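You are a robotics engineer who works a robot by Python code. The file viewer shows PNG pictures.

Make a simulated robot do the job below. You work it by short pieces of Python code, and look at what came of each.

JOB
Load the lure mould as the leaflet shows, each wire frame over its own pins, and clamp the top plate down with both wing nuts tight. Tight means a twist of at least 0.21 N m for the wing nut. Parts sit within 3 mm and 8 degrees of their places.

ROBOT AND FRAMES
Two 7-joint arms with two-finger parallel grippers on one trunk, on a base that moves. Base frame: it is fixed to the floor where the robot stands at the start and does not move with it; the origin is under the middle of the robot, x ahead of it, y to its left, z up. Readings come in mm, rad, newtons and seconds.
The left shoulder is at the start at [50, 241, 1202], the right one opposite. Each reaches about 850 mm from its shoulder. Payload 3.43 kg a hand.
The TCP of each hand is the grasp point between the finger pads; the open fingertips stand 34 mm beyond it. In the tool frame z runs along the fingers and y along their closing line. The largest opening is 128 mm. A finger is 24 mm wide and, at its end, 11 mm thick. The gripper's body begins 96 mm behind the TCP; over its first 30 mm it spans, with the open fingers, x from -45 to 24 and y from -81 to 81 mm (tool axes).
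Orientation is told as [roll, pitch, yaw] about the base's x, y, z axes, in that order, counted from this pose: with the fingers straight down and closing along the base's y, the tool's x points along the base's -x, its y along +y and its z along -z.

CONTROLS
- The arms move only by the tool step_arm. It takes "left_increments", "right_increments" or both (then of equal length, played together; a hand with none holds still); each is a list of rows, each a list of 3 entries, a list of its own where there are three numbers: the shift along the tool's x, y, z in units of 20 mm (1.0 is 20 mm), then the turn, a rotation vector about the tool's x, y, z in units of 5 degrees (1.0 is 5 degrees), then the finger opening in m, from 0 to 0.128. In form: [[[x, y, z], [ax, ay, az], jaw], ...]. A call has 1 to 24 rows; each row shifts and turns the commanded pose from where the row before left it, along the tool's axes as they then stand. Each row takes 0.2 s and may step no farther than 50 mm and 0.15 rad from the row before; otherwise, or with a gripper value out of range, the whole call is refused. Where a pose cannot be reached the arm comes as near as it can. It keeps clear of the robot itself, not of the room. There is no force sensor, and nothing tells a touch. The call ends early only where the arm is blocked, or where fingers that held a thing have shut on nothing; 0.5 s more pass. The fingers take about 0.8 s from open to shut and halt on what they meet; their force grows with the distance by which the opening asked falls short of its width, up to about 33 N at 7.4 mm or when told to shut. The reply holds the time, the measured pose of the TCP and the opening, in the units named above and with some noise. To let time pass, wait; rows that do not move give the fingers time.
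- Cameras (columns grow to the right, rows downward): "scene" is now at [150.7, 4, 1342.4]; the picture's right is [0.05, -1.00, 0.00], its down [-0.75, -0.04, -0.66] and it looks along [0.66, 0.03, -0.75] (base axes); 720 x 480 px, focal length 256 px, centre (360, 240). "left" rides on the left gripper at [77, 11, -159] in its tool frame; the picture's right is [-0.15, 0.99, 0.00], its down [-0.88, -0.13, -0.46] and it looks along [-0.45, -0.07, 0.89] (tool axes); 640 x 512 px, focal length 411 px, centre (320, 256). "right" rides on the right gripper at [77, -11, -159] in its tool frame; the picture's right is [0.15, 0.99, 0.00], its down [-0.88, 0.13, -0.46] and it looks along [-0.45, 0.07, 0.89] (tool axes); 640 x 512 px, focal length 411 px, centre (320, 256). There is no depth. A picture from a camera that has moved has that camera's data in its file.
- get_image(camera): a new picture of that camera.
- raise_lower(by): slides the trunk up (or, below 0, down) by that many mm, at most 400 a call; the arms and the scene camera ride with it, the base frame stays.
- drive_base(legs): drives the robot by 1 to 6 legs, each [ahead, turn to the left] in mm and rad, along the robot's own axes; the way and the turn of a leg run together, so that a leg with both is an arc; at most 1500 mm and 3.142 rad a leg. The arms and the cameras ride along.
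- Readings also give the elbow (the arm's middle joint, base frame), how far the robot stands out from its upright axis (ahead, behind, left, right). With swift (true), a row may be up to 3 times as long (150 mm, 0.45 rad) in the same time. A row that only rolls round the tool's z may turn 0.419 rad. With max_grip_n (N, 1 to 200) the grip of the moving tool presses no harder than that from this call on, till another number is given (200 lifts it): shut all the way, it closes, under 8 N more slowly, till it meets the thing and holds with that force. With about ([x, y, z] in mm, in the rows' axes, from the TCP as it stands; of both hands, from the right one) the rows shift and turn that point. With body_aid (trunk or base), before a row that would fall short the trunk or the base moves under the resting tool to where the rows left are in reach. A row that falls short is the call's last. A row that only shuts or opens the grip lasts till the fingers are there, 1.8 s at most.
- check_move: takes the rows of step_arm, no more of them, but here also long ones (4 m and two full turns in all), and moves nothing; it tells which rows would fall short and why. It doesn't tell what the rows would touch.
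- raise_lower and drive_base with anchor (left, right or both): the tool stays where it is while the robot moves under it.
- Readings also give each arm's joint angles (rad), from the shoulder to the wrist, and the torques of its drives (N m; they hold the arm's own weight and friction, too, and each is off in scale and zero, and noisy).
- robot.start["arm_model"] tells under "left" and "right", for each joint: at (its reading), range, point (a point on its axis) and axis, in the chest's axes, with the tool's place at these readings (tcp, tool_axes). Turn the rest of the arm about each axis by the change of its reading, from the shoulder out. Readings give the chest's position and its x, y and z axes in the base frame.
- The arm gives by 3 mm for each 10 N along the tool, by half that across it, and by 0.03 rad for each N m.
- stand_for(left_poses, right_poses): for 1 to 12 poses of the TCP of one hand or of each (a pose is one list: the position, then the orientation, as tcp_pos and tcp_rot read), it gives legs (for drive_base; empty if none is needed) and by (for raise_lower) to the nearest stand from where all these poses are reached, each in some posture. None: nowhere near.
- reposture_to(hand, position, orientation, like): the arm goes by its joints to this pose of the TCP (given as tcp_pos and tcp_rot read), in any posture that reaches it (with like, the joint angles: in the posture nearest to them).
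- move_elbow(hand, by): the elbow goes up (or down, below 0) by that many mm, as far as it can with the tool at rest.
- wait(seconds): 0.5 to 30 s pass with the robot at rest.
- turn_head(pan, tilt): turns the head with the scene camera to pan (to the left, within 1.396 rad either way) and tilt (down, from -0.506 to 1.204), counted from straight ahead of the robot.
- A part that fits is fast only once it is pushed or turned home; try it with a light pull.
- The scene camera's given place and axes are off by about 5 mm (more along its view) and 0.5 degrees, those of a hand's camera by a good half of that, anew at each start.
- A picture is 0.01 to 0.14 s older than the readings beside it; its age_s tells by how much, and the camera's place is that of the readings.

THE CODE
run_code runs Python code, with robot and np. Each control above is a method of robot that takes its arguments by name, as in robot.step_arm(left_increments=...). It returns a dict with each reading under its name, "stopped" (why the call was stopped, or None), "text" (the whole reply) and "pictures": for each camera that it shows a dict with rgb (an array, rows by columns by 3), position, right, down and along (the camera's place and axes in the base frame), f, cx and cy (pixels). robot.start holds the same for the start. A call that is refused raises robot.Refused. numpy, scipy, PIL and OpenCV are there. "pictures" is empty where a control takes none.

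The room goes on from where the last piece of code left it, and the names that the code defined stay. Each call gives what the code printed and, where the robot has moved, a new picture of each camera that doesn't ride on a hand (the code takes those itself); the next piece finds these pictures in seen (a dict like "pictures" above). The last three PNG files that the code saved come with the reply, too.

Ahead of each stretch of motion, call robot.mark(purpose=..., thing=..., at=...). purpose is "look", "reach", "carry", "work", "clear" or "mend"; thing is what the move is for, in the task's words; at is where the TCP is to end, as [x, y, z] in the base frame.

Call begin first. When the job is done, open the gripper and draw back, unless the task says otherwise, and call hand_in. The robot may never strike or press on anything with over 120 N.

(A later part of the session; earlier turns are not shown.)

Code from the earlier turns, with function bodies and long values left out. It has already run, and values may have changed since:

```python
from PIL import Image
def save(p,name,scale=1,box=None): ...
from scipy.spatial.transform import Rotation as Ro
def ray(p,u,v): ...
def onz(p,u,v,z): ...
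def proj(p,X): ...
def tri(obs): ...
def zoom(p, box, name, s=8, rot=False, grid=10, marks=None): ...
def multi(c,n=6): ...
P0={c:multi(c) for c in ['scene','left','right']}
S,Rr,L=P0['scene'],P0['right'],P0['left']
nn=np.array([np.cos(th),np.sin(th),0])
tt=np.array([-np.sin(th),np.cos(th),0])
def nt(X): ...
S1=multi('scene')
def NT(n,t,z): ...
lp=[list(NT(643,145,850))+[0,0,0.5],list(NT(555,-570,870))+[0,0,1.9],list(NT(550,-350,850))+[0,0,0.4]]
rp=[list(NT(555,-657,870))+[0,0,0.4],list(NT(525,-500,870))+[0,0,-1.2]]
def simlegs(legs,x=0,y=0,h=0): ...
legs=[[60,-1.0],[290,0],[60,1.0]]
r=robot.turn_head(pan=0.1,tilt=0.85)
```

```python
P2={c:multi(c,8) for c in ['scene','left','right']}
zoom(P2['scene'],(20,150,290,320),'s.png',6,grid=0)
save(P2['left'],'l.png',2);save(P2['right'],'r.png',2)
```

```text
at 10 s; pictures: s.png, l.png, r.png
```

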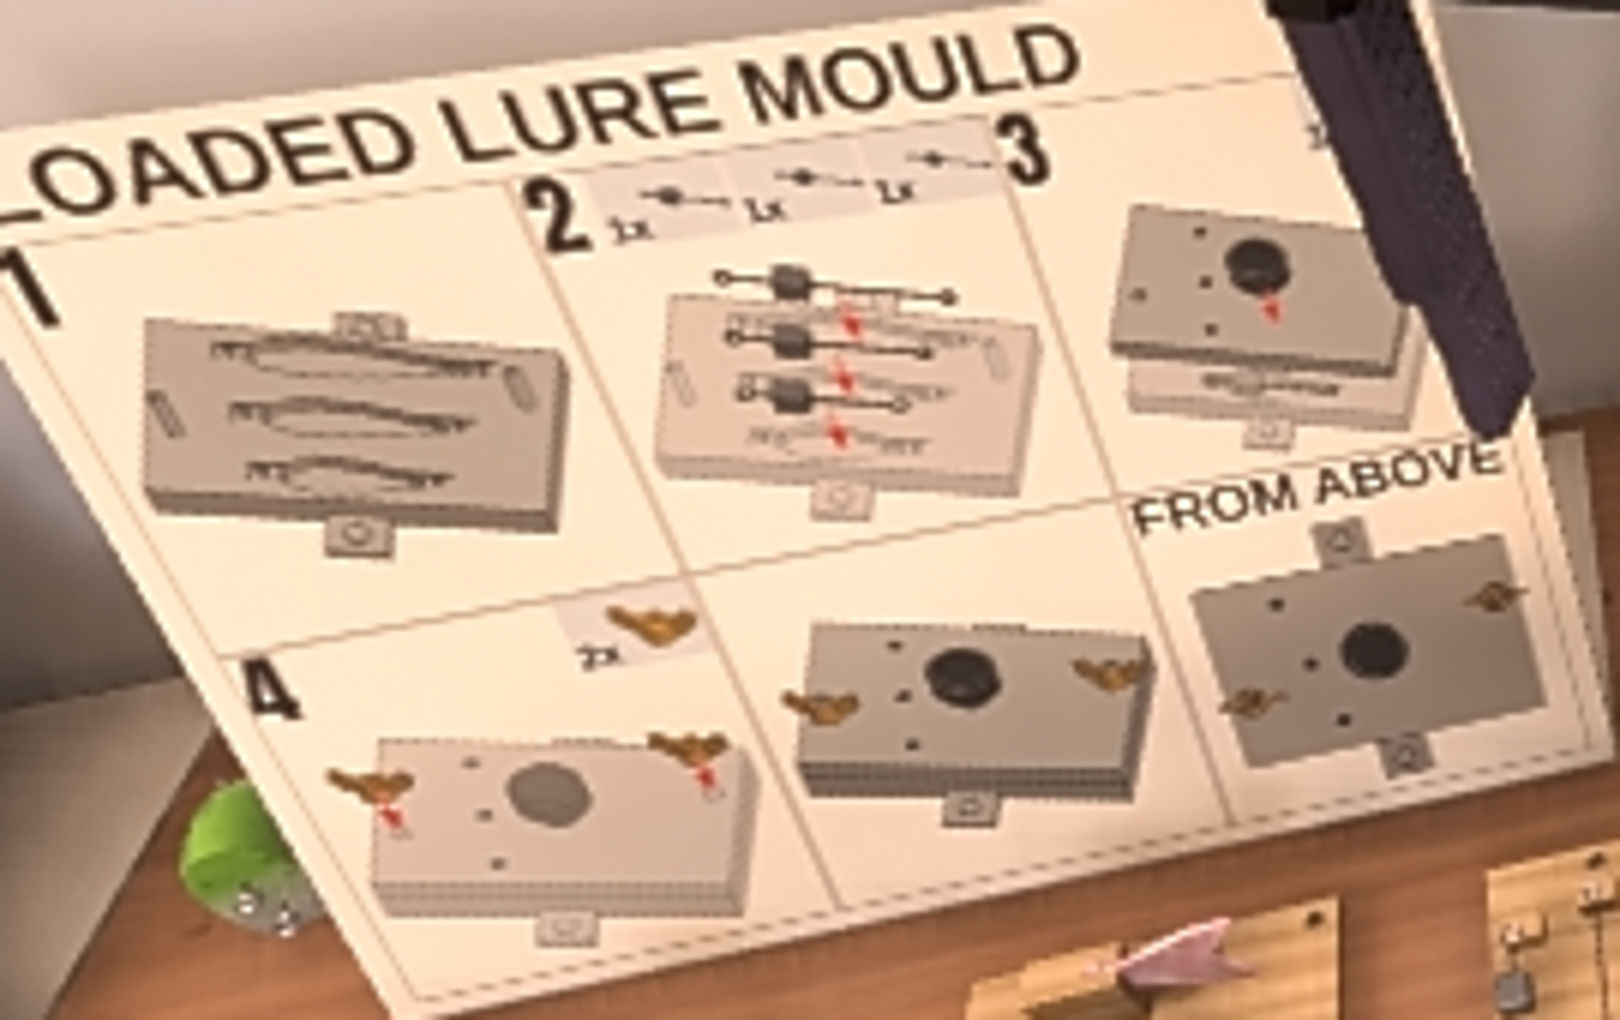

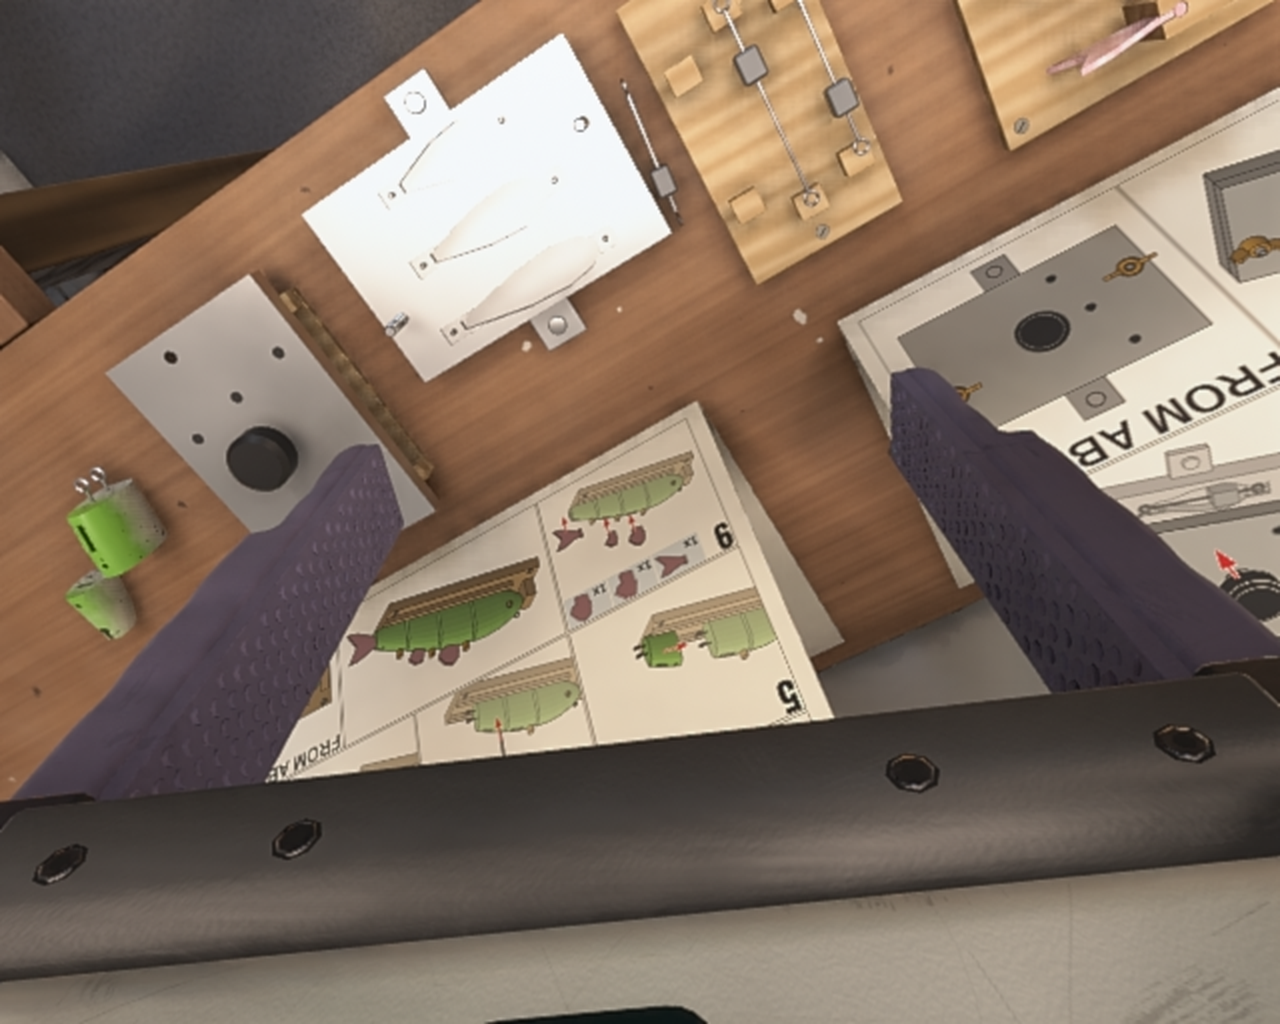

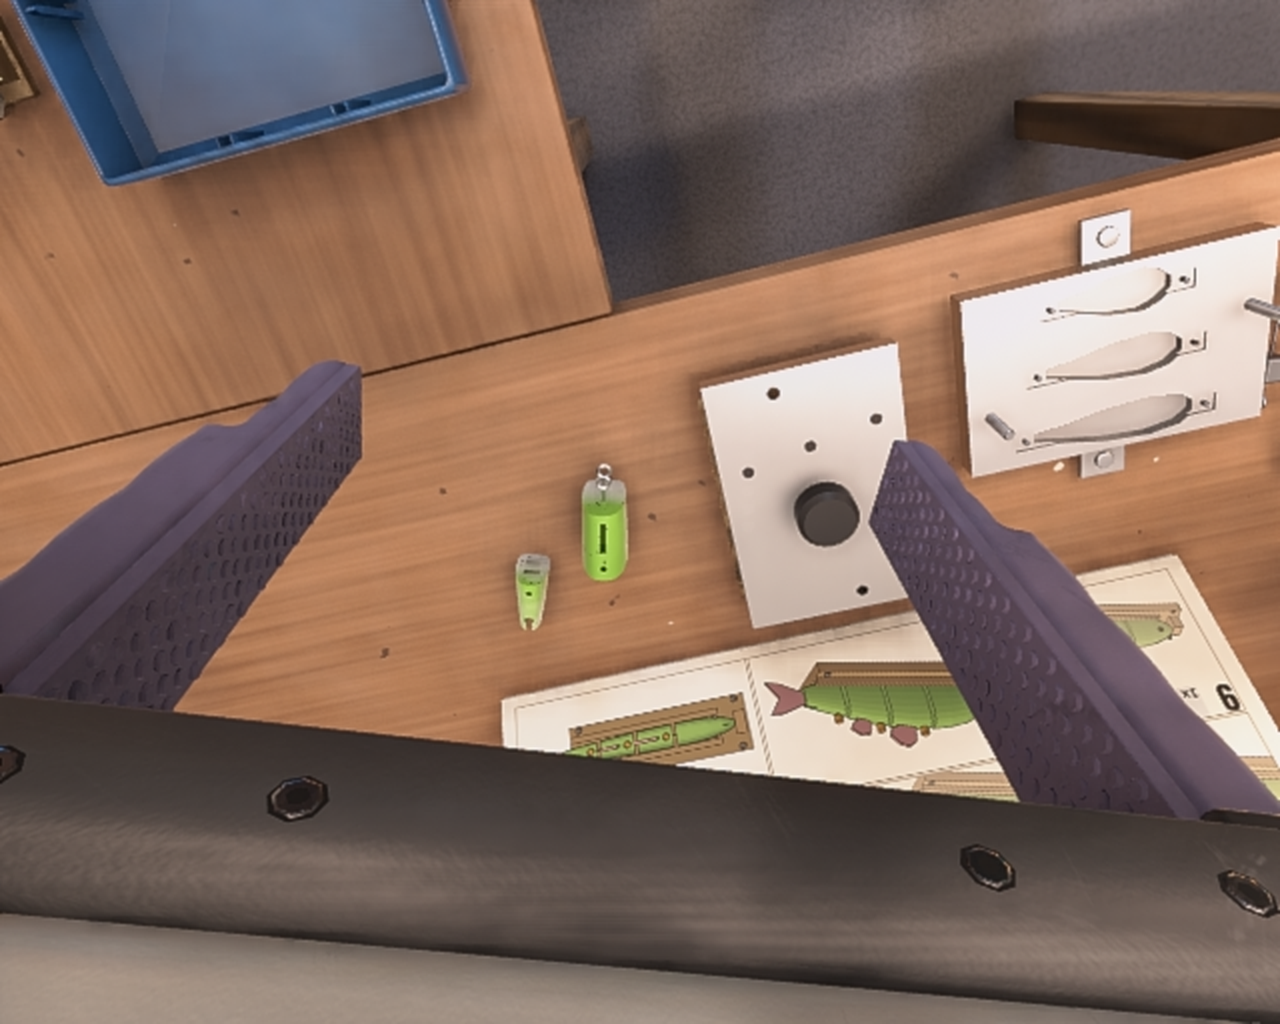

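```python
zoom(P2['left'],(270,0,460,150),'l.png',8)
zoom(P2['left'],(140,10,350,200),'r.png',7)
zoom(P2['right'],(465,95,640,245),'s.png',8)
```

```text
at 10 s; pictures: l.png, r.png, s.png
```

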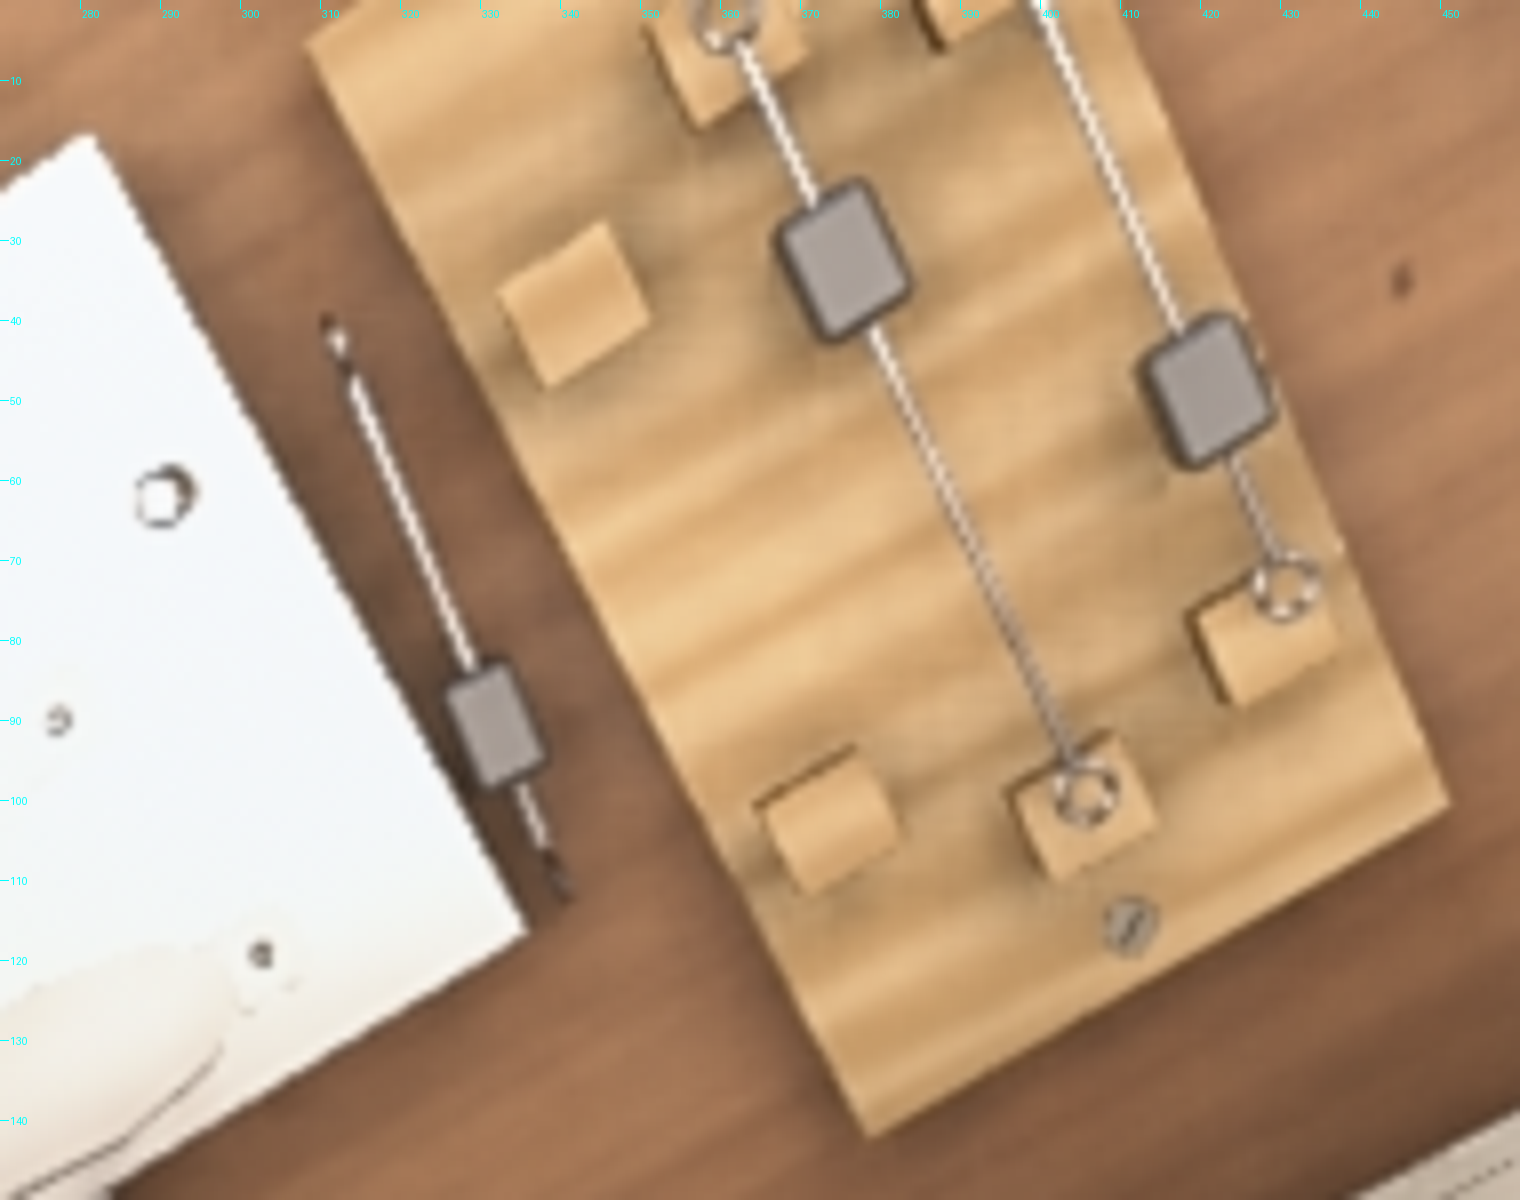

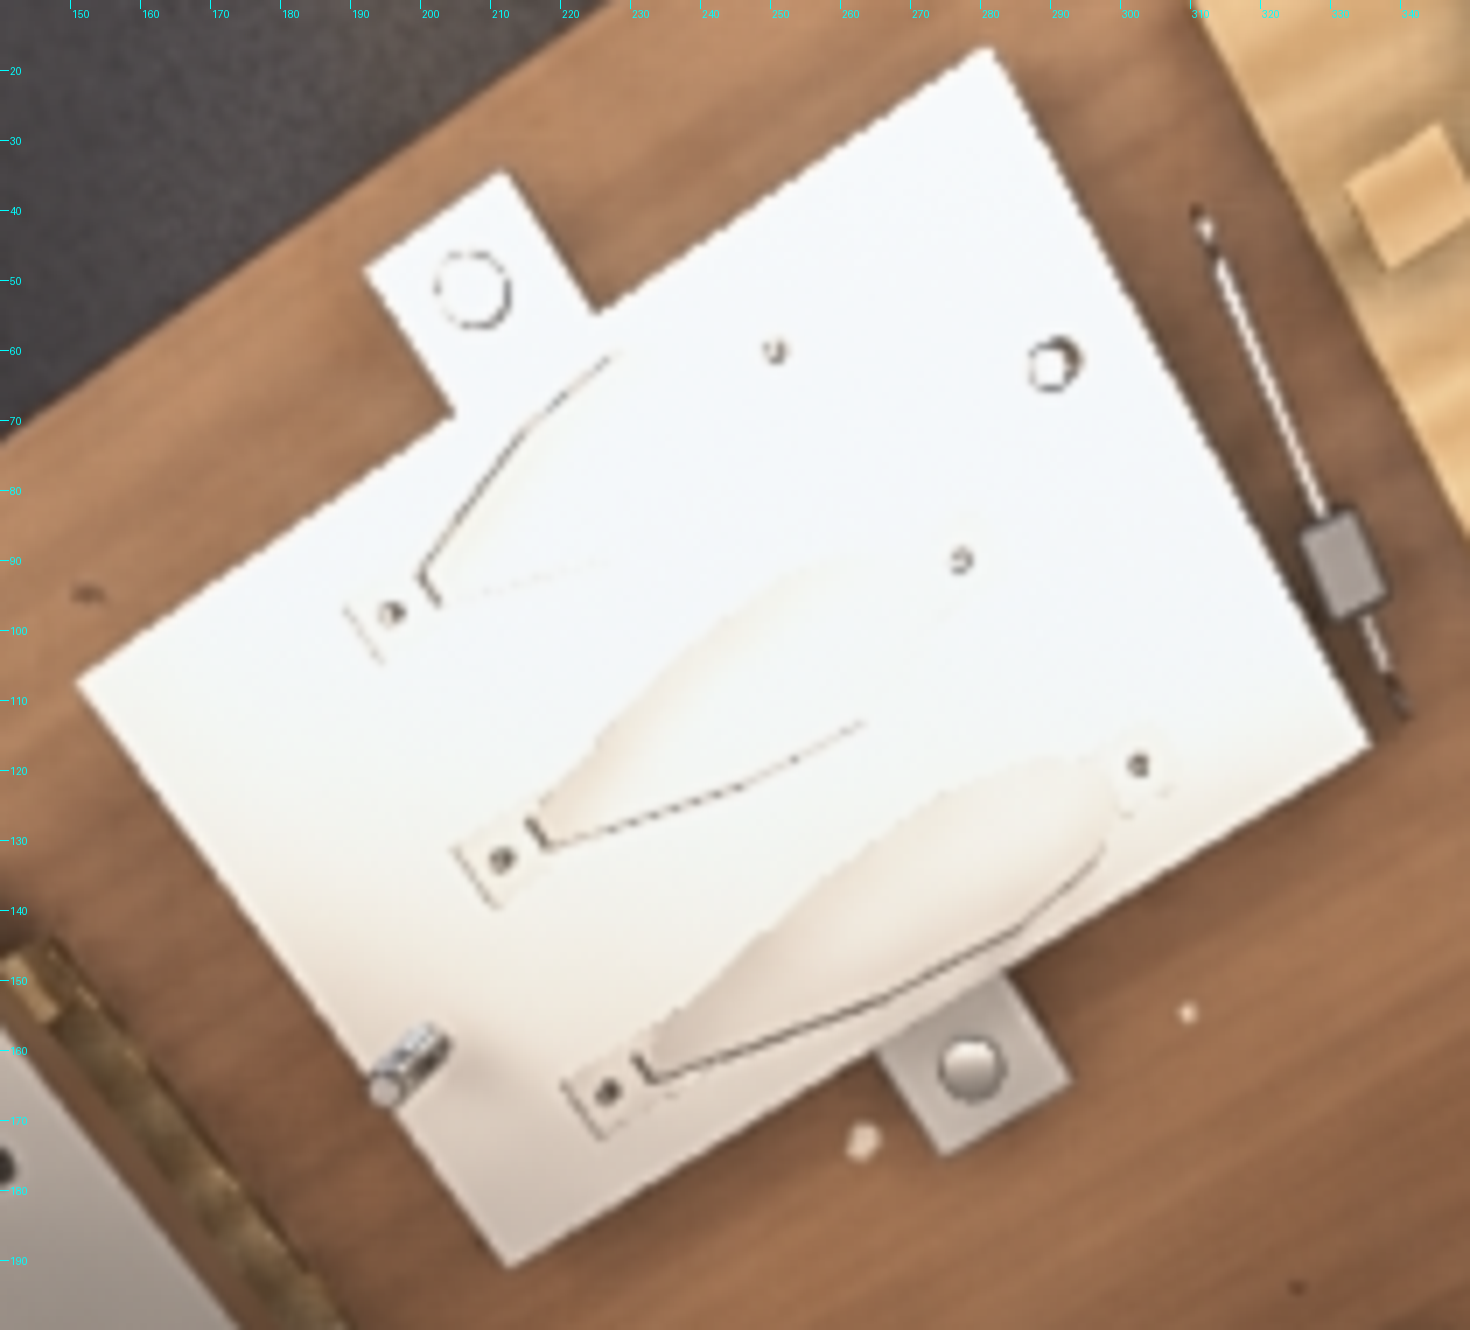

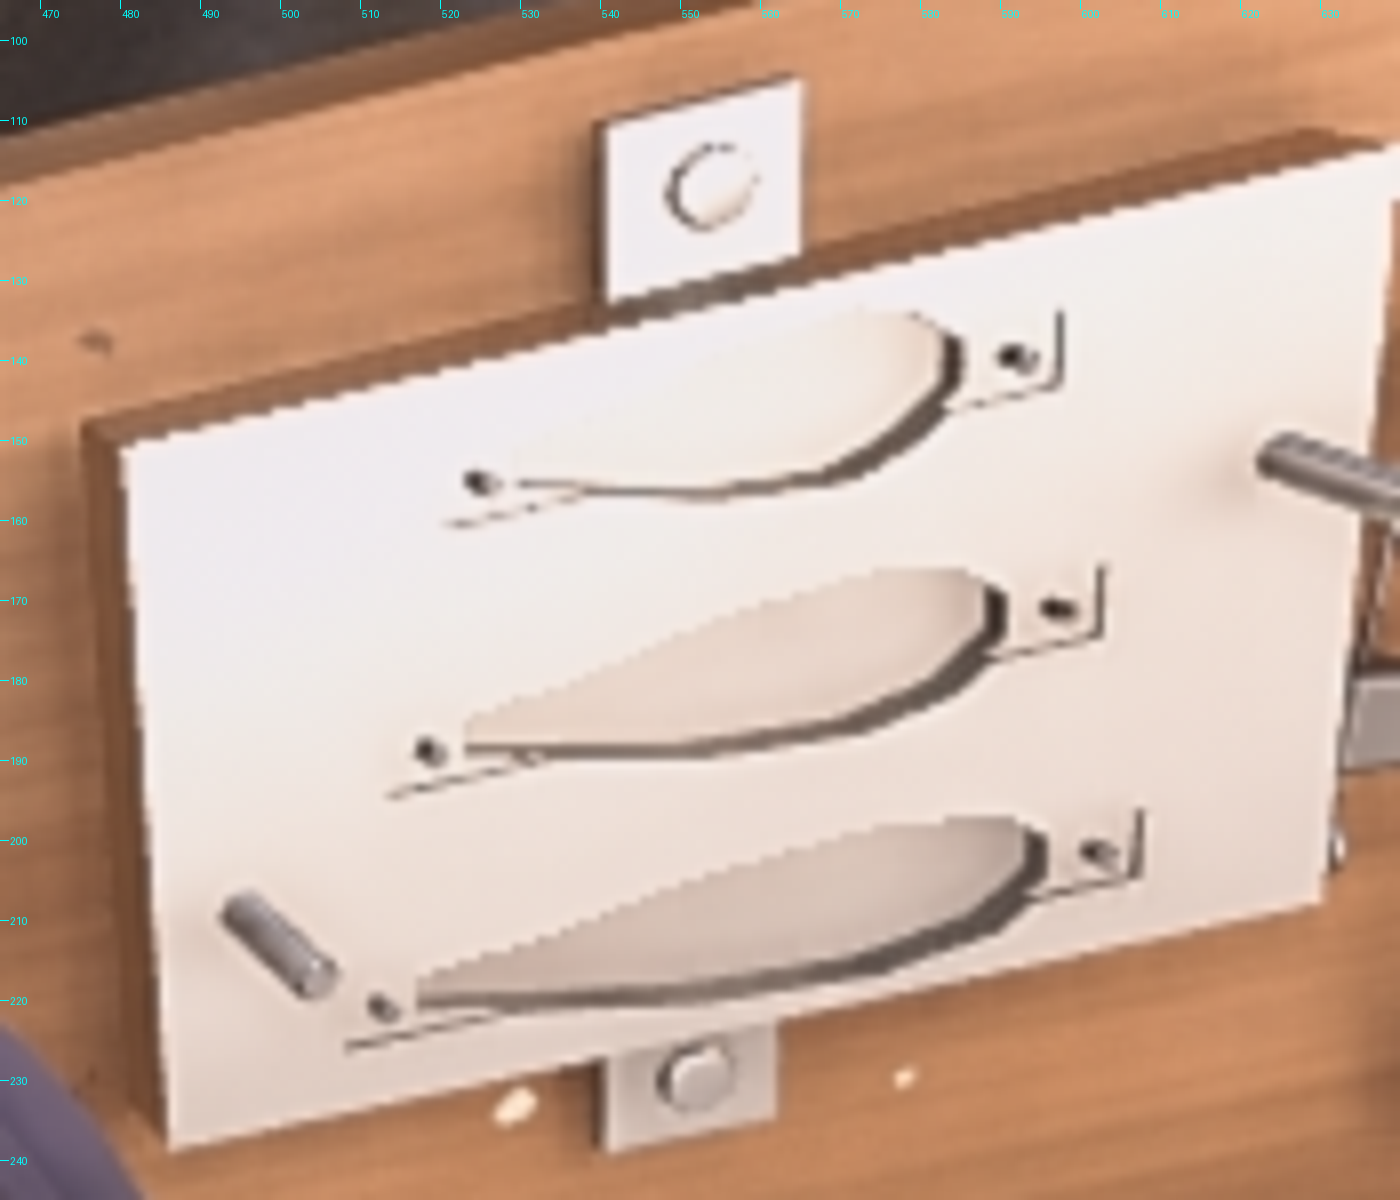

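```python
from scipy.optimize import least_squares
V={'S0':('scene',P0['scene']),'L0':('left',P0['left']),'R0':('right',P0['right']),'S1':('scene',S1),'S2':('scene',P2['scene']),'L2':('left',P2['left']),'R2':('right',P2['right'])}
OBS={}
def add(view,org,s,**kw):
    for k,(a,b) in kw.items(): OBS.setdefault(k,{})[view]=(org[0]+a/s,org[1]+b/s)
add('L2',(140,10),7,NL=(988,42),NR=(75,683),FR=(510,1270),FL=(1373,745),H1=(775,351),T1=(391,612),H2=(961,560),T2=(502,860),H3=(1139,765),T3=(608,1091),s1=(1051,366),s2=(385,1089),cr1=(863,1142),cr2=(1188,1013),dot1=(88,595))
add('R2',(465,95),8,NR=(120,449),FR=(169,1153),FL=(1322,903),NL=(1397,146),H1=(1018,359),T1=(482,484),H2=(1060,610),T2=(431,752),H3=(1098,854),T3=(384,1009),s2=(318,979),cr1=(515,1106),cr2=(905,1078),dot1=(96,342))
add('R0',(170,270),6,NL=(763,187),NR=(45,333),FL=(876,563),H1=(573,293),T1=(269,350),H2=(652,417),T2=(294,487),H3=(729,539),s1=(746,414),cr2=(712,623),dot1=(62,246),dot2=(1428,376),rNR=(890,156),rFL=(1387,609),rFR=(1031,670),Ah=(1324,524),Bt=(1195,583),Bh=(1115,238),At=(1266,232),Aw=(1313,457),Bw=(1142,362),Cw=(890,464),Ct=(862,275),Ch=(901,518),scr=(1201,620))
add('L2',(270,0),8,rNR=(306,44),rFL=(1451,801),rFR=(870,1140),Ah=(1285,587),Bt=(1085,794),Bh=(725,18),Aw=(1209,391),Bw=(845,260),Cw=(496,726),Ct=(337,343),Ch=(557,875),dot2=(1402,281),scr=(1131,926))
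for k,o in OBS.items():
    if len(o)>1:
        X,e=tri([(V[v][1],*uv) for v,uv in o.items()]); print(k,X.round(1),nt(X),np.round(e,1).tolist())
zoom(P2['scene'],(260,270,410,365),'s.png',10)
```

```text
NL [ 580.3 -211.3  836.4] [ 462.5 -409.3  836.4] [[-2.4, -1.5], [-0.7, 2.4], [1.4, -0.6]]
NR [ 635.6 -351.7  837.4] [ 462.5 -560.2  837.4] [[-3.5, -0.7], [-0.3, 2.1], [2.5, -1.0]]
FR [ 727.7 -313.5  833.9] [ 562.2 -558.4  833.9] [[0.0, -0.7], [-0.2, 0.6]]
FL [ 671.5 -175.5  838.3] [ 560.4 -409.4  838.3] [[-2.2, -1.0], [-0.2, 2.1], [1.4, -0.6]]
H1 [ 610.2 -246.1  837.8] [ 477.6 -452.7  837.8] [[-2.8, -1.3], [-0.5, 2.5], [1.8, -0.7]]
T1 [ 633.5 -305.9  837.8] [ 477.3 -516.8  837.8] [[-3.5, -0.8], [-0.5, 2.0], [2.5, -0.7]]
H2 [ 639.1 -227.2  838. ] [ 511.4 -445.6  838. ] [[-2.5, -1.1], [-0.3, 2.3], [1.6, -0.8]]
T2 [ 667.7 -299.8  838.4] [ 511.4 -523.7  838.4] [[-3.2, -0.6], [-0.1, 2.1], [2.2, -1.1]]
H3 [ 669.1 -207.9  838.4] [ 546.3 -438.7  838.4] [[-2.1, -0.9], [-0.1, 2.1], [1.3, -0.8]]
T3 [ 703.1 -291.6  834.1] [ 547.3 -529.   834.1] [[-0.0, -0.9], [-0.3, 0.8]]
s1 [ 618.8 -208.8  860.3] [ 499.3 -421.1  860.3] [[-1.9, 0.7], [1.5, -0.1]]
s2 [ 692.1 -315.3  859.2] [ 528.4 -547.   859.2] [[-0.1, -1.2], [-0.4, 1.0]]
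cr1 [ 720.4 -259.   818.3] [ 575.3 -505.   818.3] [[-0.0, -1.1], [-0.3, 0.9]]
cr2 [ 707.9 -208.1  822.8] [ 582.4 -453.1  822.8] [[-2.1, -0.5], [0.1, 1.7], [1.4, -0.7]]
dot1 [ 625.6 -352.6  821.4] [ 452.9 -557.3  821.4] [[-3.7, -0.8], [-0.5, 1.9], [2.7, -0.7]]
dot2 [619.9 -63.5 819.9] [ 553.5 -286.3  819.9] [[0.5, 0.1], [-0.7, 0.2]]
rNR [ 577.1 -186.4  825.7] [ 468.7 -384.9  825.7] [[1.3, 0.0], [-1.7, 0.6]]
rFL [676.6 -61.2 830.3] [ 607.1 -305.   830.3] [[0.2, 0.0], [-0.3, 0.1]]
rFR [ 706.2 -135.6  830. ] [ 607.3 -385.   830. ] [[1.0, 0.1], [-1.3, 0.4]]
Ah [648.9 -82.5 837.4] [ 573.5 -314.6  837.4] [[0.7, 0.1], [-0.9, 0.3]]
Bt [ 667.7 -107.1  839.1] [ 582.  -344.4  839.1] [[0.7, 0.1], [-0.9, 0.3]]
Bh [ 582.7 -140.4  837.3] [ 490.7 -344.2  837.3] [[0.8, 0.1], [-1.1, 0.4]]
Aw [626.8 -91.1 843.3] [ 549.8 -314.5  843.3] [[0.4, 0.1], [-0.5, 0.2]]
Bw [ 607.7 -130.6  843.5] [ 517.6 -344.2  843.5] [[0.8, 0.1], [-1.1, 0.4]]
Cw [ 650.  -175.8  832.6] [ 540.3 -401.8  832.6] [[1.3, 0.0], [-1.6, 0.6]]
Ct [ 606.9 -187.9  825.8] [ 495.8 -397.3  825.8] [[1.3, -0.0], [-1.7, 0.6]]
Ch [ 668.6 -170.7  827.6] [ 559.5 -403.9  827.6] [[1.2, 0.0], [-1.6, 0.5]]
scr [ 685.  -101.2  831.1] [ 600.2 -345.2  831.1] [[0.7, 0.1], [-1.0, 0.3]]
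at 10 s; pictures: s.png
```

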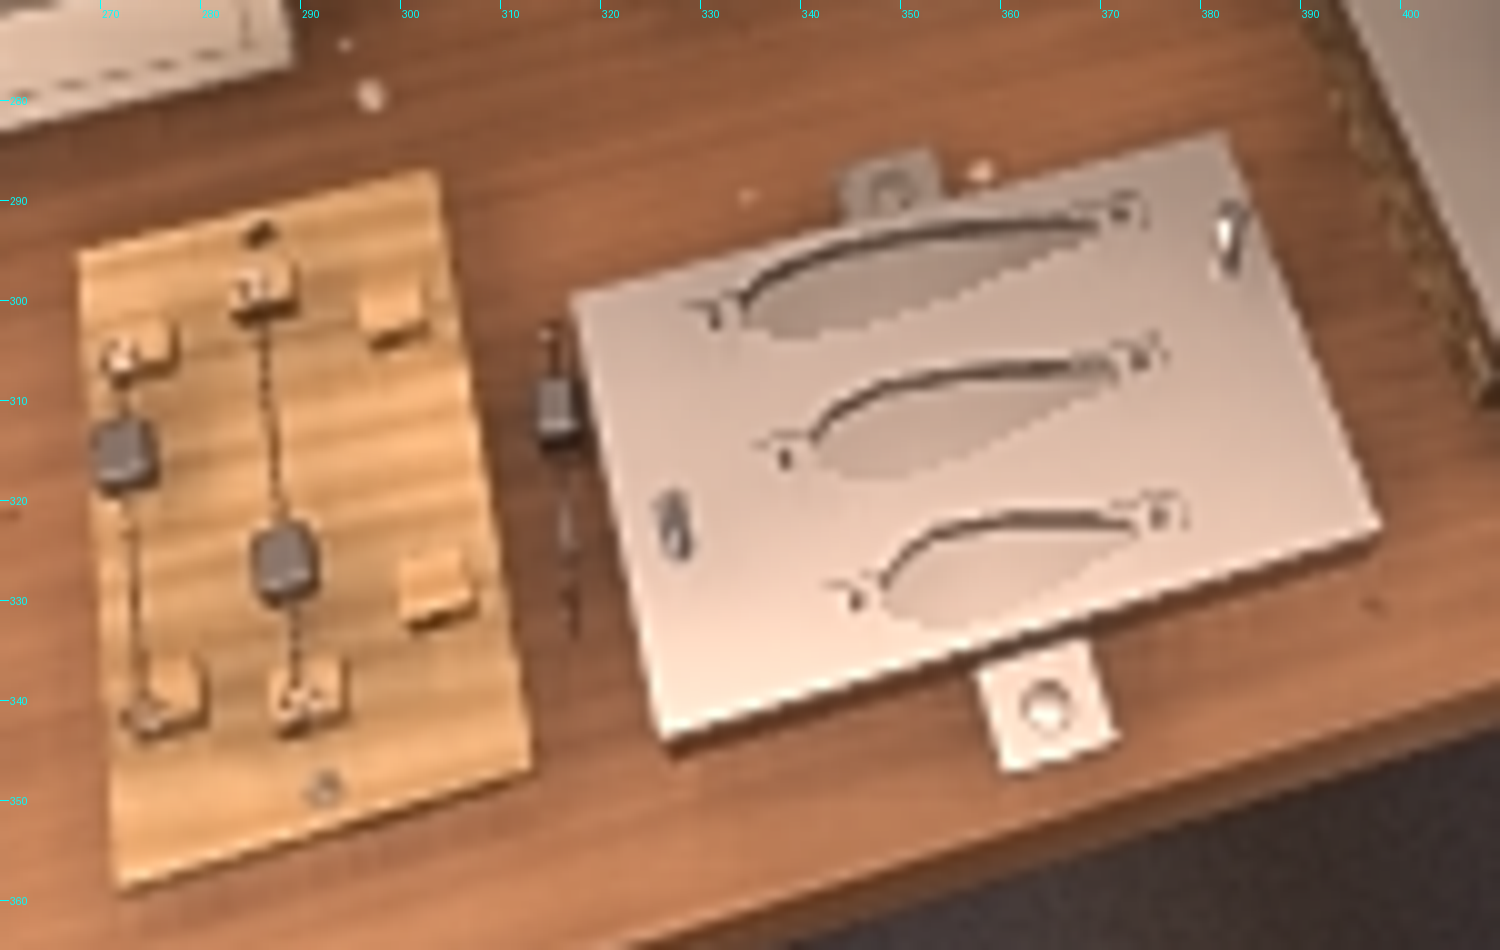

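```python
add('S2',(260,270),10,NL=(663,738),NR=(1384,523),FR=(1222,130),FL=(570,297),H1=(856,594),T1=(1159,513),H2=(786,453),T2=(1140,356),H3=(716,316),T3=(1121,211),s1=(673,502),s2=(1233,210),cr1=(981,172),cr2=(747,194),dot1=(1373,602),rNR=(533,768),rFL=(77,254),rFR=(437,169),Aw=(124,449),Bw=(283,555),Cw=(558,402),scr=(260,233))
R0m=np.diag([-1.,1,-1])
def Rof(rpy): return Ro.from_euler('xyz',rpy).as_matrix()@R0m
last=r
def pose(h,rr=None):
    rr=rr or last
    return np.array(rr[h+'_tcp_pos'],float),Rof(rr[h+'_tcp_rot'])
def camR(p): return np.array([p['right'],p['down'],p['along']]).T
MT={}
for h in ['left','right']:
    for rr,pp in [(last,P2),(robot.start,P0)]:
        t,R=pose(h,rr);p=pp[h]
        print(h,(R.T@(p['position']-t)).round(2),(R.T@camR(p)).T.round(4).tolist())
print(last['left_tcp_rot'],last['left_tcp_pos'])
def tipmarks(h,p,op,rr=None):
    t,R=pose(h,rr)
    return [proj(p,t+R@np.array([x,s*(op/2+d),34])) for x in (-12,12) for s in(-1,1) for d in (0,11)]
def cat(names,out):
    ims=[Image.open(n) for n in names];W=sum(i.width for i in ims);H=max(i.height for i in ims)
    o=Image.new('RGB',(W,H));x=0
    for i in ims:o.paste(i,(x,0));x+=i.width
    o.save(out)
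zoom(P2['left'],(150,205,220,285),'/tmp/a.png',10,marks=tipmarks('left',P2['left'],128))
zoom(P2['left'],(425,170,495,250),'/tmp/b.png',10,marks=tipmarks('left',P2['left'],128));cat(['/tmp/a.png','/tmp/b.png'],'l.png')
zoom(P2['right'],(130,165,200,245),'/tmp/a.png',10,marks=tipmarks('right',P2['right'],128))
zoom(P2['right'],(420,205,490,285),'/tmp/b.png',10,marks=tipmarks('right',P2['right'],128));cat(['/tmp/a.png','/tmp/b.png'],'r.png')
```

```text
left [  75.76   10.27 -159.68] [[-0.1465, 0.9892, 0.0001], [-0.8801, -0.1303, -0.4565], [-0.4516, -0.0669, 0.8898]]
left [  74.68   11.34 -157.76] [[-0.1472, 0.9891, 0.0003], [-0.8804, -0.1309, -0.4559], [-0.4509, -0.0674, 0.8901]]
right [  77.8   -12.04 -159.63] [[0.1467, 0.9892, 0.0], [-0.8794, 0.1304, -0.4579], [-0.4528, 0.0672, 0.889]]
right [  76.54  -12.64 -160.79] [[0.145, 0.9894, 0.0007], [-0.8814, 0.1295, -0.4543], [-0.4496, 0.0652, 0.8908]]
[0.0, -0.001, -0.011] [685.0, -190.4, 1094.6]
at 10 s; pictures: a.png, b.png, r.png
```

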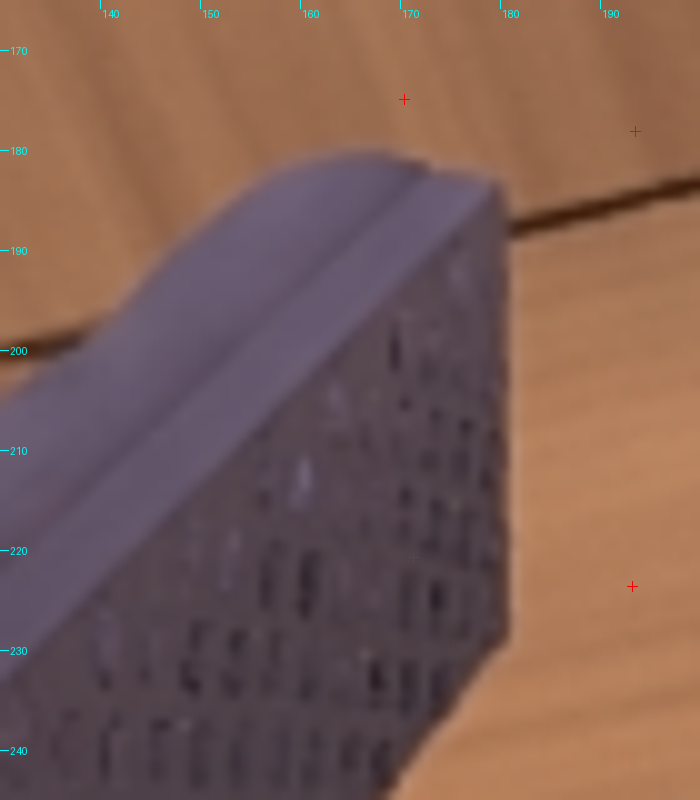

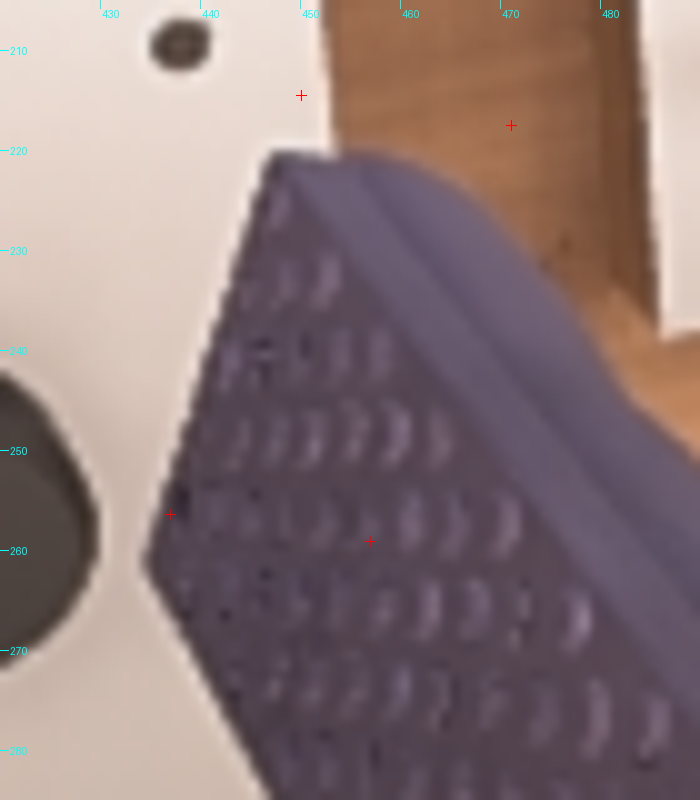

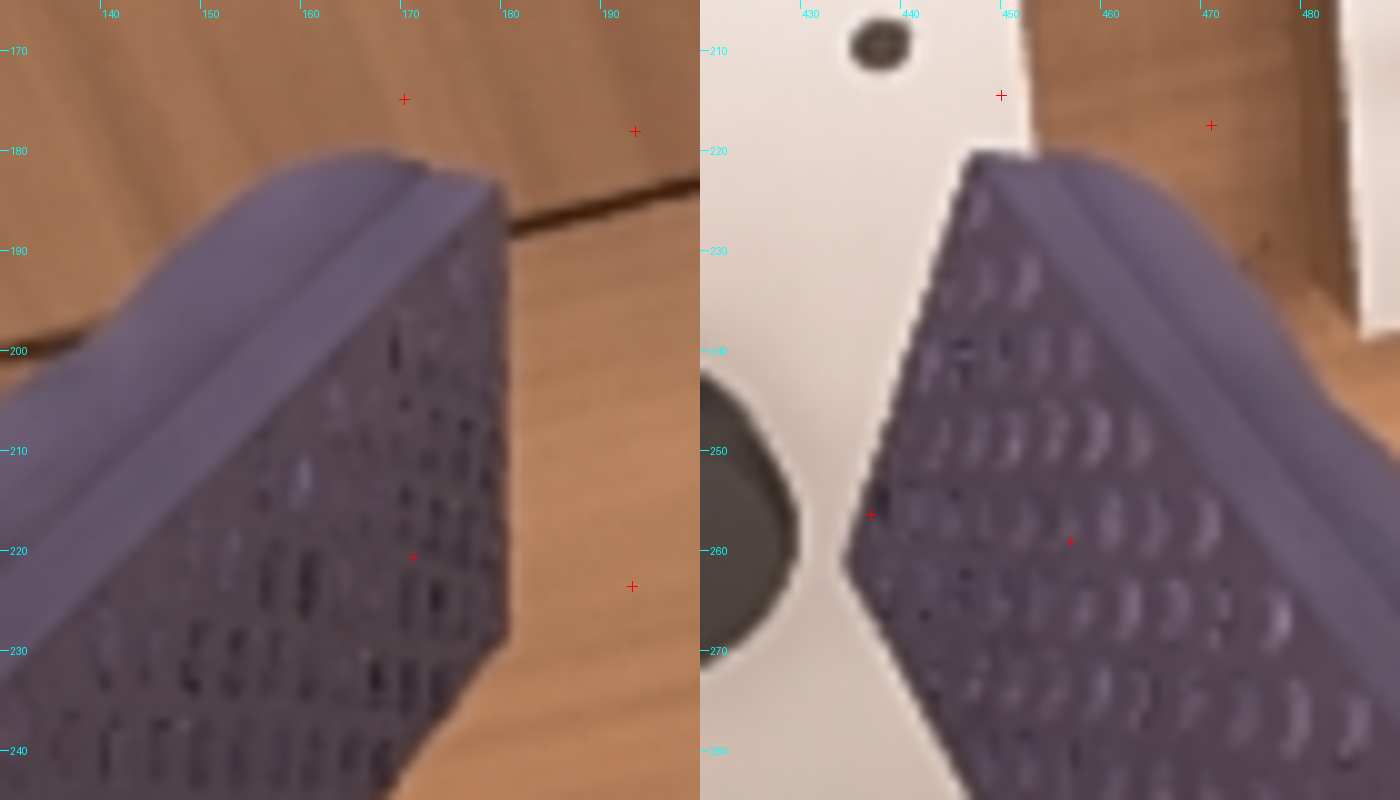

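View /workdir/runs/start0/l.png

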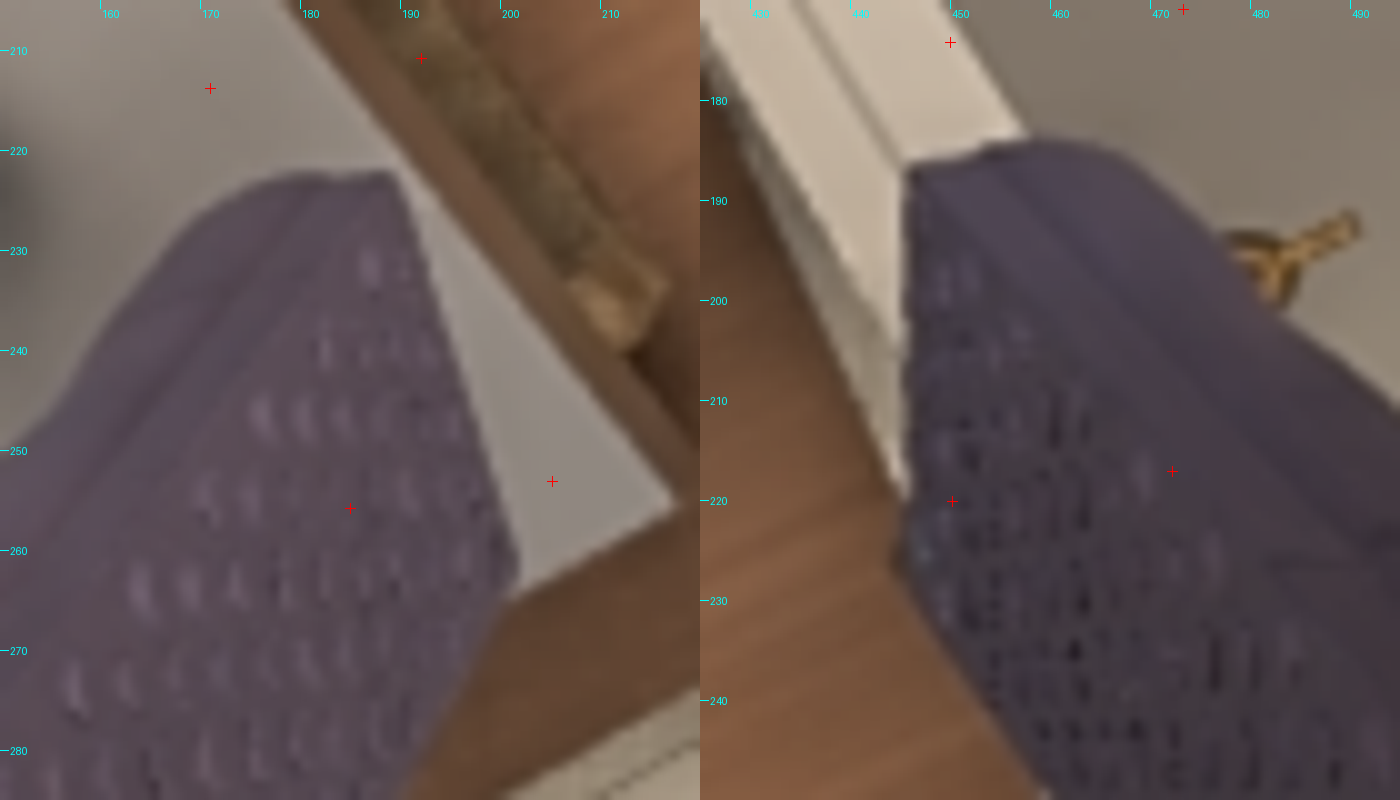

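```python
NOM={'left':(np.array([76.5,11.3,-159.3]),np.array([[-0.1465,0.9892,0],[-0.8802,-0.1304,-0.4562],[-0.4513,-0.0668,0.8899]]).T),
     'right':(np.array([76.5,-11.3,-159.3]),np.array([[0.1465,0.9892,0],[-0.8802,0.1304,-0.4562],[-0.4513,0.0668,0.8899]]).T)}
TIP=[('left',(12,-64),(189.3,222)),('left',(-12,-64),(202.3,263.7)),('left',(12,64),(445.5,186.3)),('left',(-12,64),(445.0,230)),
     ('right',(12,-64),(180.4,182.7)),('right',(-12,-64),(181,229)),('right',(12,64),(447,220)),('right',(-12,64),(434,261.5))]
CAM={c:np.zeros(6) for c in ['scene','left','right']}
def corr(pos,R,d): return pos+R@d[:3],R@Ro.from_rotvec(d[3:]).as_matrix()
def pj(pos,R,X,f,cx,cy):
    q=(X-pos)@R; return np.stack([cx+f*q[...,0]/q[...,2],cy+f*q[...,1]/q[...,2]],-1)
PT={};DV={};TIPZ=[34.]
SAMEZ=[['NL','NR','FR','FL'],['H1','H2','H3','T1','T2','T3'],['dot1','dot2'],['rNR','rFL','rFR'],['s1','s2']]
def BA(verbose=True):
    names=[k for k,o in OBS.items() if len(o)>1]; views=[v for v in V if any(v in OBS[k] for k in names)]
    cams=['scene','left','right']
    x0=np.concatenate([np.concatenate([CAM[c] for c in cams]),TIPZ,np.concatenate([DV.get(v,np.zeros(6)) for v in views]),np.concatenate([PT[k] if k in PT else tri([(V[v][1],*uv) for v,uv in OBS[k].items()])[0] for k in names])])
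    idx={v:[i for i,k in enumerate(names) if v in OBS[k]] for v in views}
    uv={v:np.array([OBS[names[i]][v] for i in idx[v]]) for v in views}
    def un(x): return dict(zip(cams,x[:18].reshape(3,6))),x[18],dict(zip(views,x[19:19+6*len(views)].reshape(-1,6))),x[19+6*len(views):].reshape(-1,3)
    def res(x,rep=False):
        C,tz,D,X=un(x);o=[]
        for c in cams:
            k=1 if c=='scene' else .6
            o+=[C[c]/(k*np.array([4,4,7,.007,.007,.007]))]
        o+=[[(tz-33.5)/1.5]]
        for v in views:
            c,p=V[v];o+=[D[v]/np.array([.7,.7,.7,.0012,.0012,.0012])]
            e=pj(*corr(p['position'],camR(p),C[c]+D[v]),X[idx[v]],p['f'],p['cx'],p['cy'])-uv[v]
            o+=[e.ravel()/.3]
            if rep: print(v,'rms',np.sqrt((e**2).mean()).round(2),[(names[i],ee.round(1).tolist()) for i,ee in zip(idx[v],e) if abs(ee).max()>.8],D[v][:3].round(1))
        for h,xy,u in TIP:
            e=pj(*corr(*NOM[h],C[h]),np.array([*xy,tz]),411,320,256)-u;o+=[e/.7]
            if rep: print('tip',h,e.round(1),end='; ')
        for g in SAMEZ:
            z=np.array([X[names.index(k),2] for k in g if k in names]);o+=[(z-z.mean())/.3]
        return np.concatenate(o)
    s=least_squares(res,x0,x_scale='jac',loss='soft_l1',f_scale=2.5)
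    C,tz,D,X=un(s.x);CAM.update(C);DV.update(D);TIPZ[0]=tz;PT.update(dict(zip(names,X)))
    if verbose:
        res(s.x,True);print()
        for c in cams: print(c,C[c][:3].round(2),np.degrees(C[c][3:]).round(2))
        print('tipz',tz)
BA()
for k,X in PT.items(): print(k,X.round(1),nt(X))
```

```text
R0 rms 0.13 [] [0.5 0.1 0.2]
S2 rms 0.18 [] [-0. -0.  0.]
L2 rms 0.1 [] [-0.3 -0.3 -0. ]
R2 rms 0.12 [] [-0.2  0.3 -0.1]
tip left [ 0.  -0.1]; tip left [ 0.1 -0.3]; tip left [-0.4 -0.4]; tip left [0.5 0.9]; tip right [ 0.3 -0.5]; tip right [-0.1  0.3]; tip right [-0.  -0.9]; tip right [-0.3  0.8]; 
scene [-0.19 -0.22  0.84] [-0.13  0.15 -0.09]
left [ 0.49 -2.97 -2.87] [0.18 0.12 0.03]
right [ 1.83 -2.29  4.92] [0.23 0.36 0.18]
tipz 32.397629666639894
NL [ 576.2 -208.   834.1] [ 459.9 -404.7  834.1]
NR [ 631.7 -348.1  834.2] [ 460.1 -555.4  834.2]
FR [ 723.1 -311.9  834.2] [ 558.5 -555.2  834.2]
FL [ 667.9 -171.7  834.3] [ 558.5 -404.6  834.3]
H1 [ 606.3 -242.6  834.8] [ 475.2 -447.9  834.8]
T1 [ 629.6 -302.3  834.6] [ 475.  -512.   834.6]
H2 [ 635.3 -223.7  834.7] [ 509.1 -440.9  834.7]
T2 [ 664.  -296.3  834.7] [ 509.2 -519.   834.7]
H3 [ 665.4 -204.3  834.7] [ 544.2 -434.   834.7]
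T3 [ 698.8 -290.   834.7] [ 543.8 -526.   834.7]
s1 [ 613.1 -205.5  858.8] [ 495.1 -415.9  858.8]
s2 [ 687.9 -313.8  859.1] [ 525.1 -544.   859.1]
cr1 [ 716.1 -257.4  818.4] [ 571.9 -501.9  818.4]
cr2 [ 704.4 -204.3  818.6] [ 580.5 -448.3  818.6]
dot1 [ 621.6 -348.7  818.3] [ 450.5 -552.3  818.3]
dot2 [614.3 -60.3 818.3] [ 549.4 -281.2  818.3]
rNR [ 571.2 -183.   825.6] [ 464.4 -379.6  825.6]
rFL [672.1 -57.2 825.8] [ 604.4 -299.6  825.8]
rFR [ 701.6 -131.9  825.6] [ 604.4 -379.9  825.6]
Ah [643.7 -79.  834.7] [ 569.9 -309.4  834.7]
Bt [ 662.7 -103.6  835.7] [ 578.6 -339.2  835.7]
Bh [ 576.9 -137.3  836.4] [ 486.4 -339.2  836.4]
Aw [621.4 -88.  841.1] [ 545.9 -309.6  841.1]
Bw [ 602.1 -127.4  841.8] [ 513.5 -339.2  841.8]
Cw [ 644.7 -172.4  829.7] [ 536.6 -396.6  829.7]
Ct [ 601.1 -184.5  824.4] [ 491.7 -392.   824.4]
Ch [ 663.4 -167.2  824.3] [ 556.  -398.7  824.3]
scr [680.2 -97.5 827.4] [ 597.2 -340.   827.4]
at 10 s; pictures: none, as the robot has not moved
```

```python
from scipy.spatial.transform import Slerp
def Ry(yaw_deg): return Rof([0,0,np.radians(yaw_deg)])
def RT(a): return Ry(21.5+a)   # yaw counted from the table's normal
CMD={h:list(pose(h))+[last[h+'_opening']] for h in ['left','right']}
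def plan(h,wps,step=30,rstep=0.13,ease=True,blend=0):
    p0,R0,o0=CMD[h]
    Ps=[p0];Rs=[R0];Os=[o0]
    for w in wps:
        Ps.append(np.array(w[0],float) if w[0] is not None else Ps[-1]);Rs.append(w[1] if w[1] is not None else Rs[-1]);Os.append(w[2] if w[2] is not None else Os[-1])
    c=[0]
    for i in range(1,len(Ps)): c.append(c[-1]+max(np.linalg.norm(Ps[i]-Ps[i-1])/step,Ro.from_matrix(Rs[i-1].T@Rs[i]).magnitude()/rstep,1e-3))
    c=np.array(c);T=c[-1]
    N=int(np.ceil(T+(1 if ease and T>1.5 else 0)-1e-6));N=max(N,1)
    w=np.ones(N)
    if ease and N>2: w[0]=w[-1]=.5
    s=np.minimum(np.cumsum(w)/w.sum()*T,T)
    sl=Slerp(c,Ro.from_matrix(Rs));Pa=np.array(Ps)
    def at(x): return np.array([np.interp(x,c,Pa[:,j]) for j in range(3)])
    out=[]
    for x in s:
        b=min(blend,x,T-x)
        out.append((np.mean([at(x+d) for d in np.linspace(-b,b,9)],0),sl(x).as_matrix(),float(np.interp(x,c,Os))))
    return out
def rows_of(h,path):
    p,R,o=CMD[h];rows=[]
    for q,Q,oo in path:
        rows.append([(R.T@(q-p)/20).tolist(),(np.degrees(Ro.from_matrix(R.T@Q).as_rotvec())/5).tolist(),min(max(oo,0),128)/1000]);p,R=q,Q
    return rows
def status(h):
    t,R=pose(h);print(h,'meas',nt(t),'cmd',nt(CMD[h][0]),'rot err',np.degrees(Ro.from_matrix(R@CMD[h][1].T).as_rotvec()).round(2),'open',last[h+'_opening'],'q',last[h+'_joint angles'],'tq',last[h+'_joint torques'],'t',last['clock'],'stopped',last['stopped'])
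def run(h,path,quiet=False,**kw):
    global last
    for i in range(0,len(path),24):
        seg=path[i:i+24]
        last=robot.step_arm(**{h+'_increments':rows_of(h,seg)},**kw)
        CMD[h]=list(seg[-1])
        if last['stopped']:
            print(last['text']);CMD[h][0],CMD[h][1]=pose(h);break
    if not quiet: status(h)
def go(h,wps,step=30,rstep=.13,blend=0,**kw): run(h,plan(h,wps,step,rstep,blend=blend),**kw)
def chk(h,wps,step=45,rstep=.15):
    print(robot.check_move(**{h+'_increments':rows_of(h,plan(h,wps,step,rstep,ease=False))})['text'])
def snap(c,name,n=6):
    p=multi(c,n);V[name]=(c,p);p['last']=last;p['cmd']={h:list(CMD[h]) for h in CMD};return p
def cv(name):
    c,p=V[name];q=dict(p);pos,R=corr(p['position'],camR(p),CAM[c]+DV.get(name,0))
    q.update(position=pos,right=R[:,0],down=R[:,1],along=R[:,2]);return q
def toolpose(name):
    c,p=V[name];q=cv(name);mp,mR=corr(*NOM[c],CAM[c]);R=camR(q)@np.linalg.inv(mR);return q['position']-R@mp,R
tgt=NT(546,-309.6,895)
robot.mark(purpose="reach",thing="middle wire frame",at=tgt.tolist())
go('left',[(tgt,RT(0),26)])
print(last['pictures'].keys())
p=snap('left','L3');q=cv('L3')
zoom(p,(0,0,640,400),'l.png',2,grid=50,marks=[proj(q,X) for X in PT.values()])
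```

```text
left meas [ 545.4 -309.8  895. ] cmd [ 546.  -309.6  895. ] rot err [-0.12  0.14  0.1 ] open 25.3 q [1.484, 0.956, -1.723, 2.166, -1.735, 1.41, -1.527] tq [10.22, -0.77, 5.47, -0.06, 0.0, 0.09, -0.05] t 12.4 stopped None
dict_keys([])
at 12 s; pictures: scene, l.png
```

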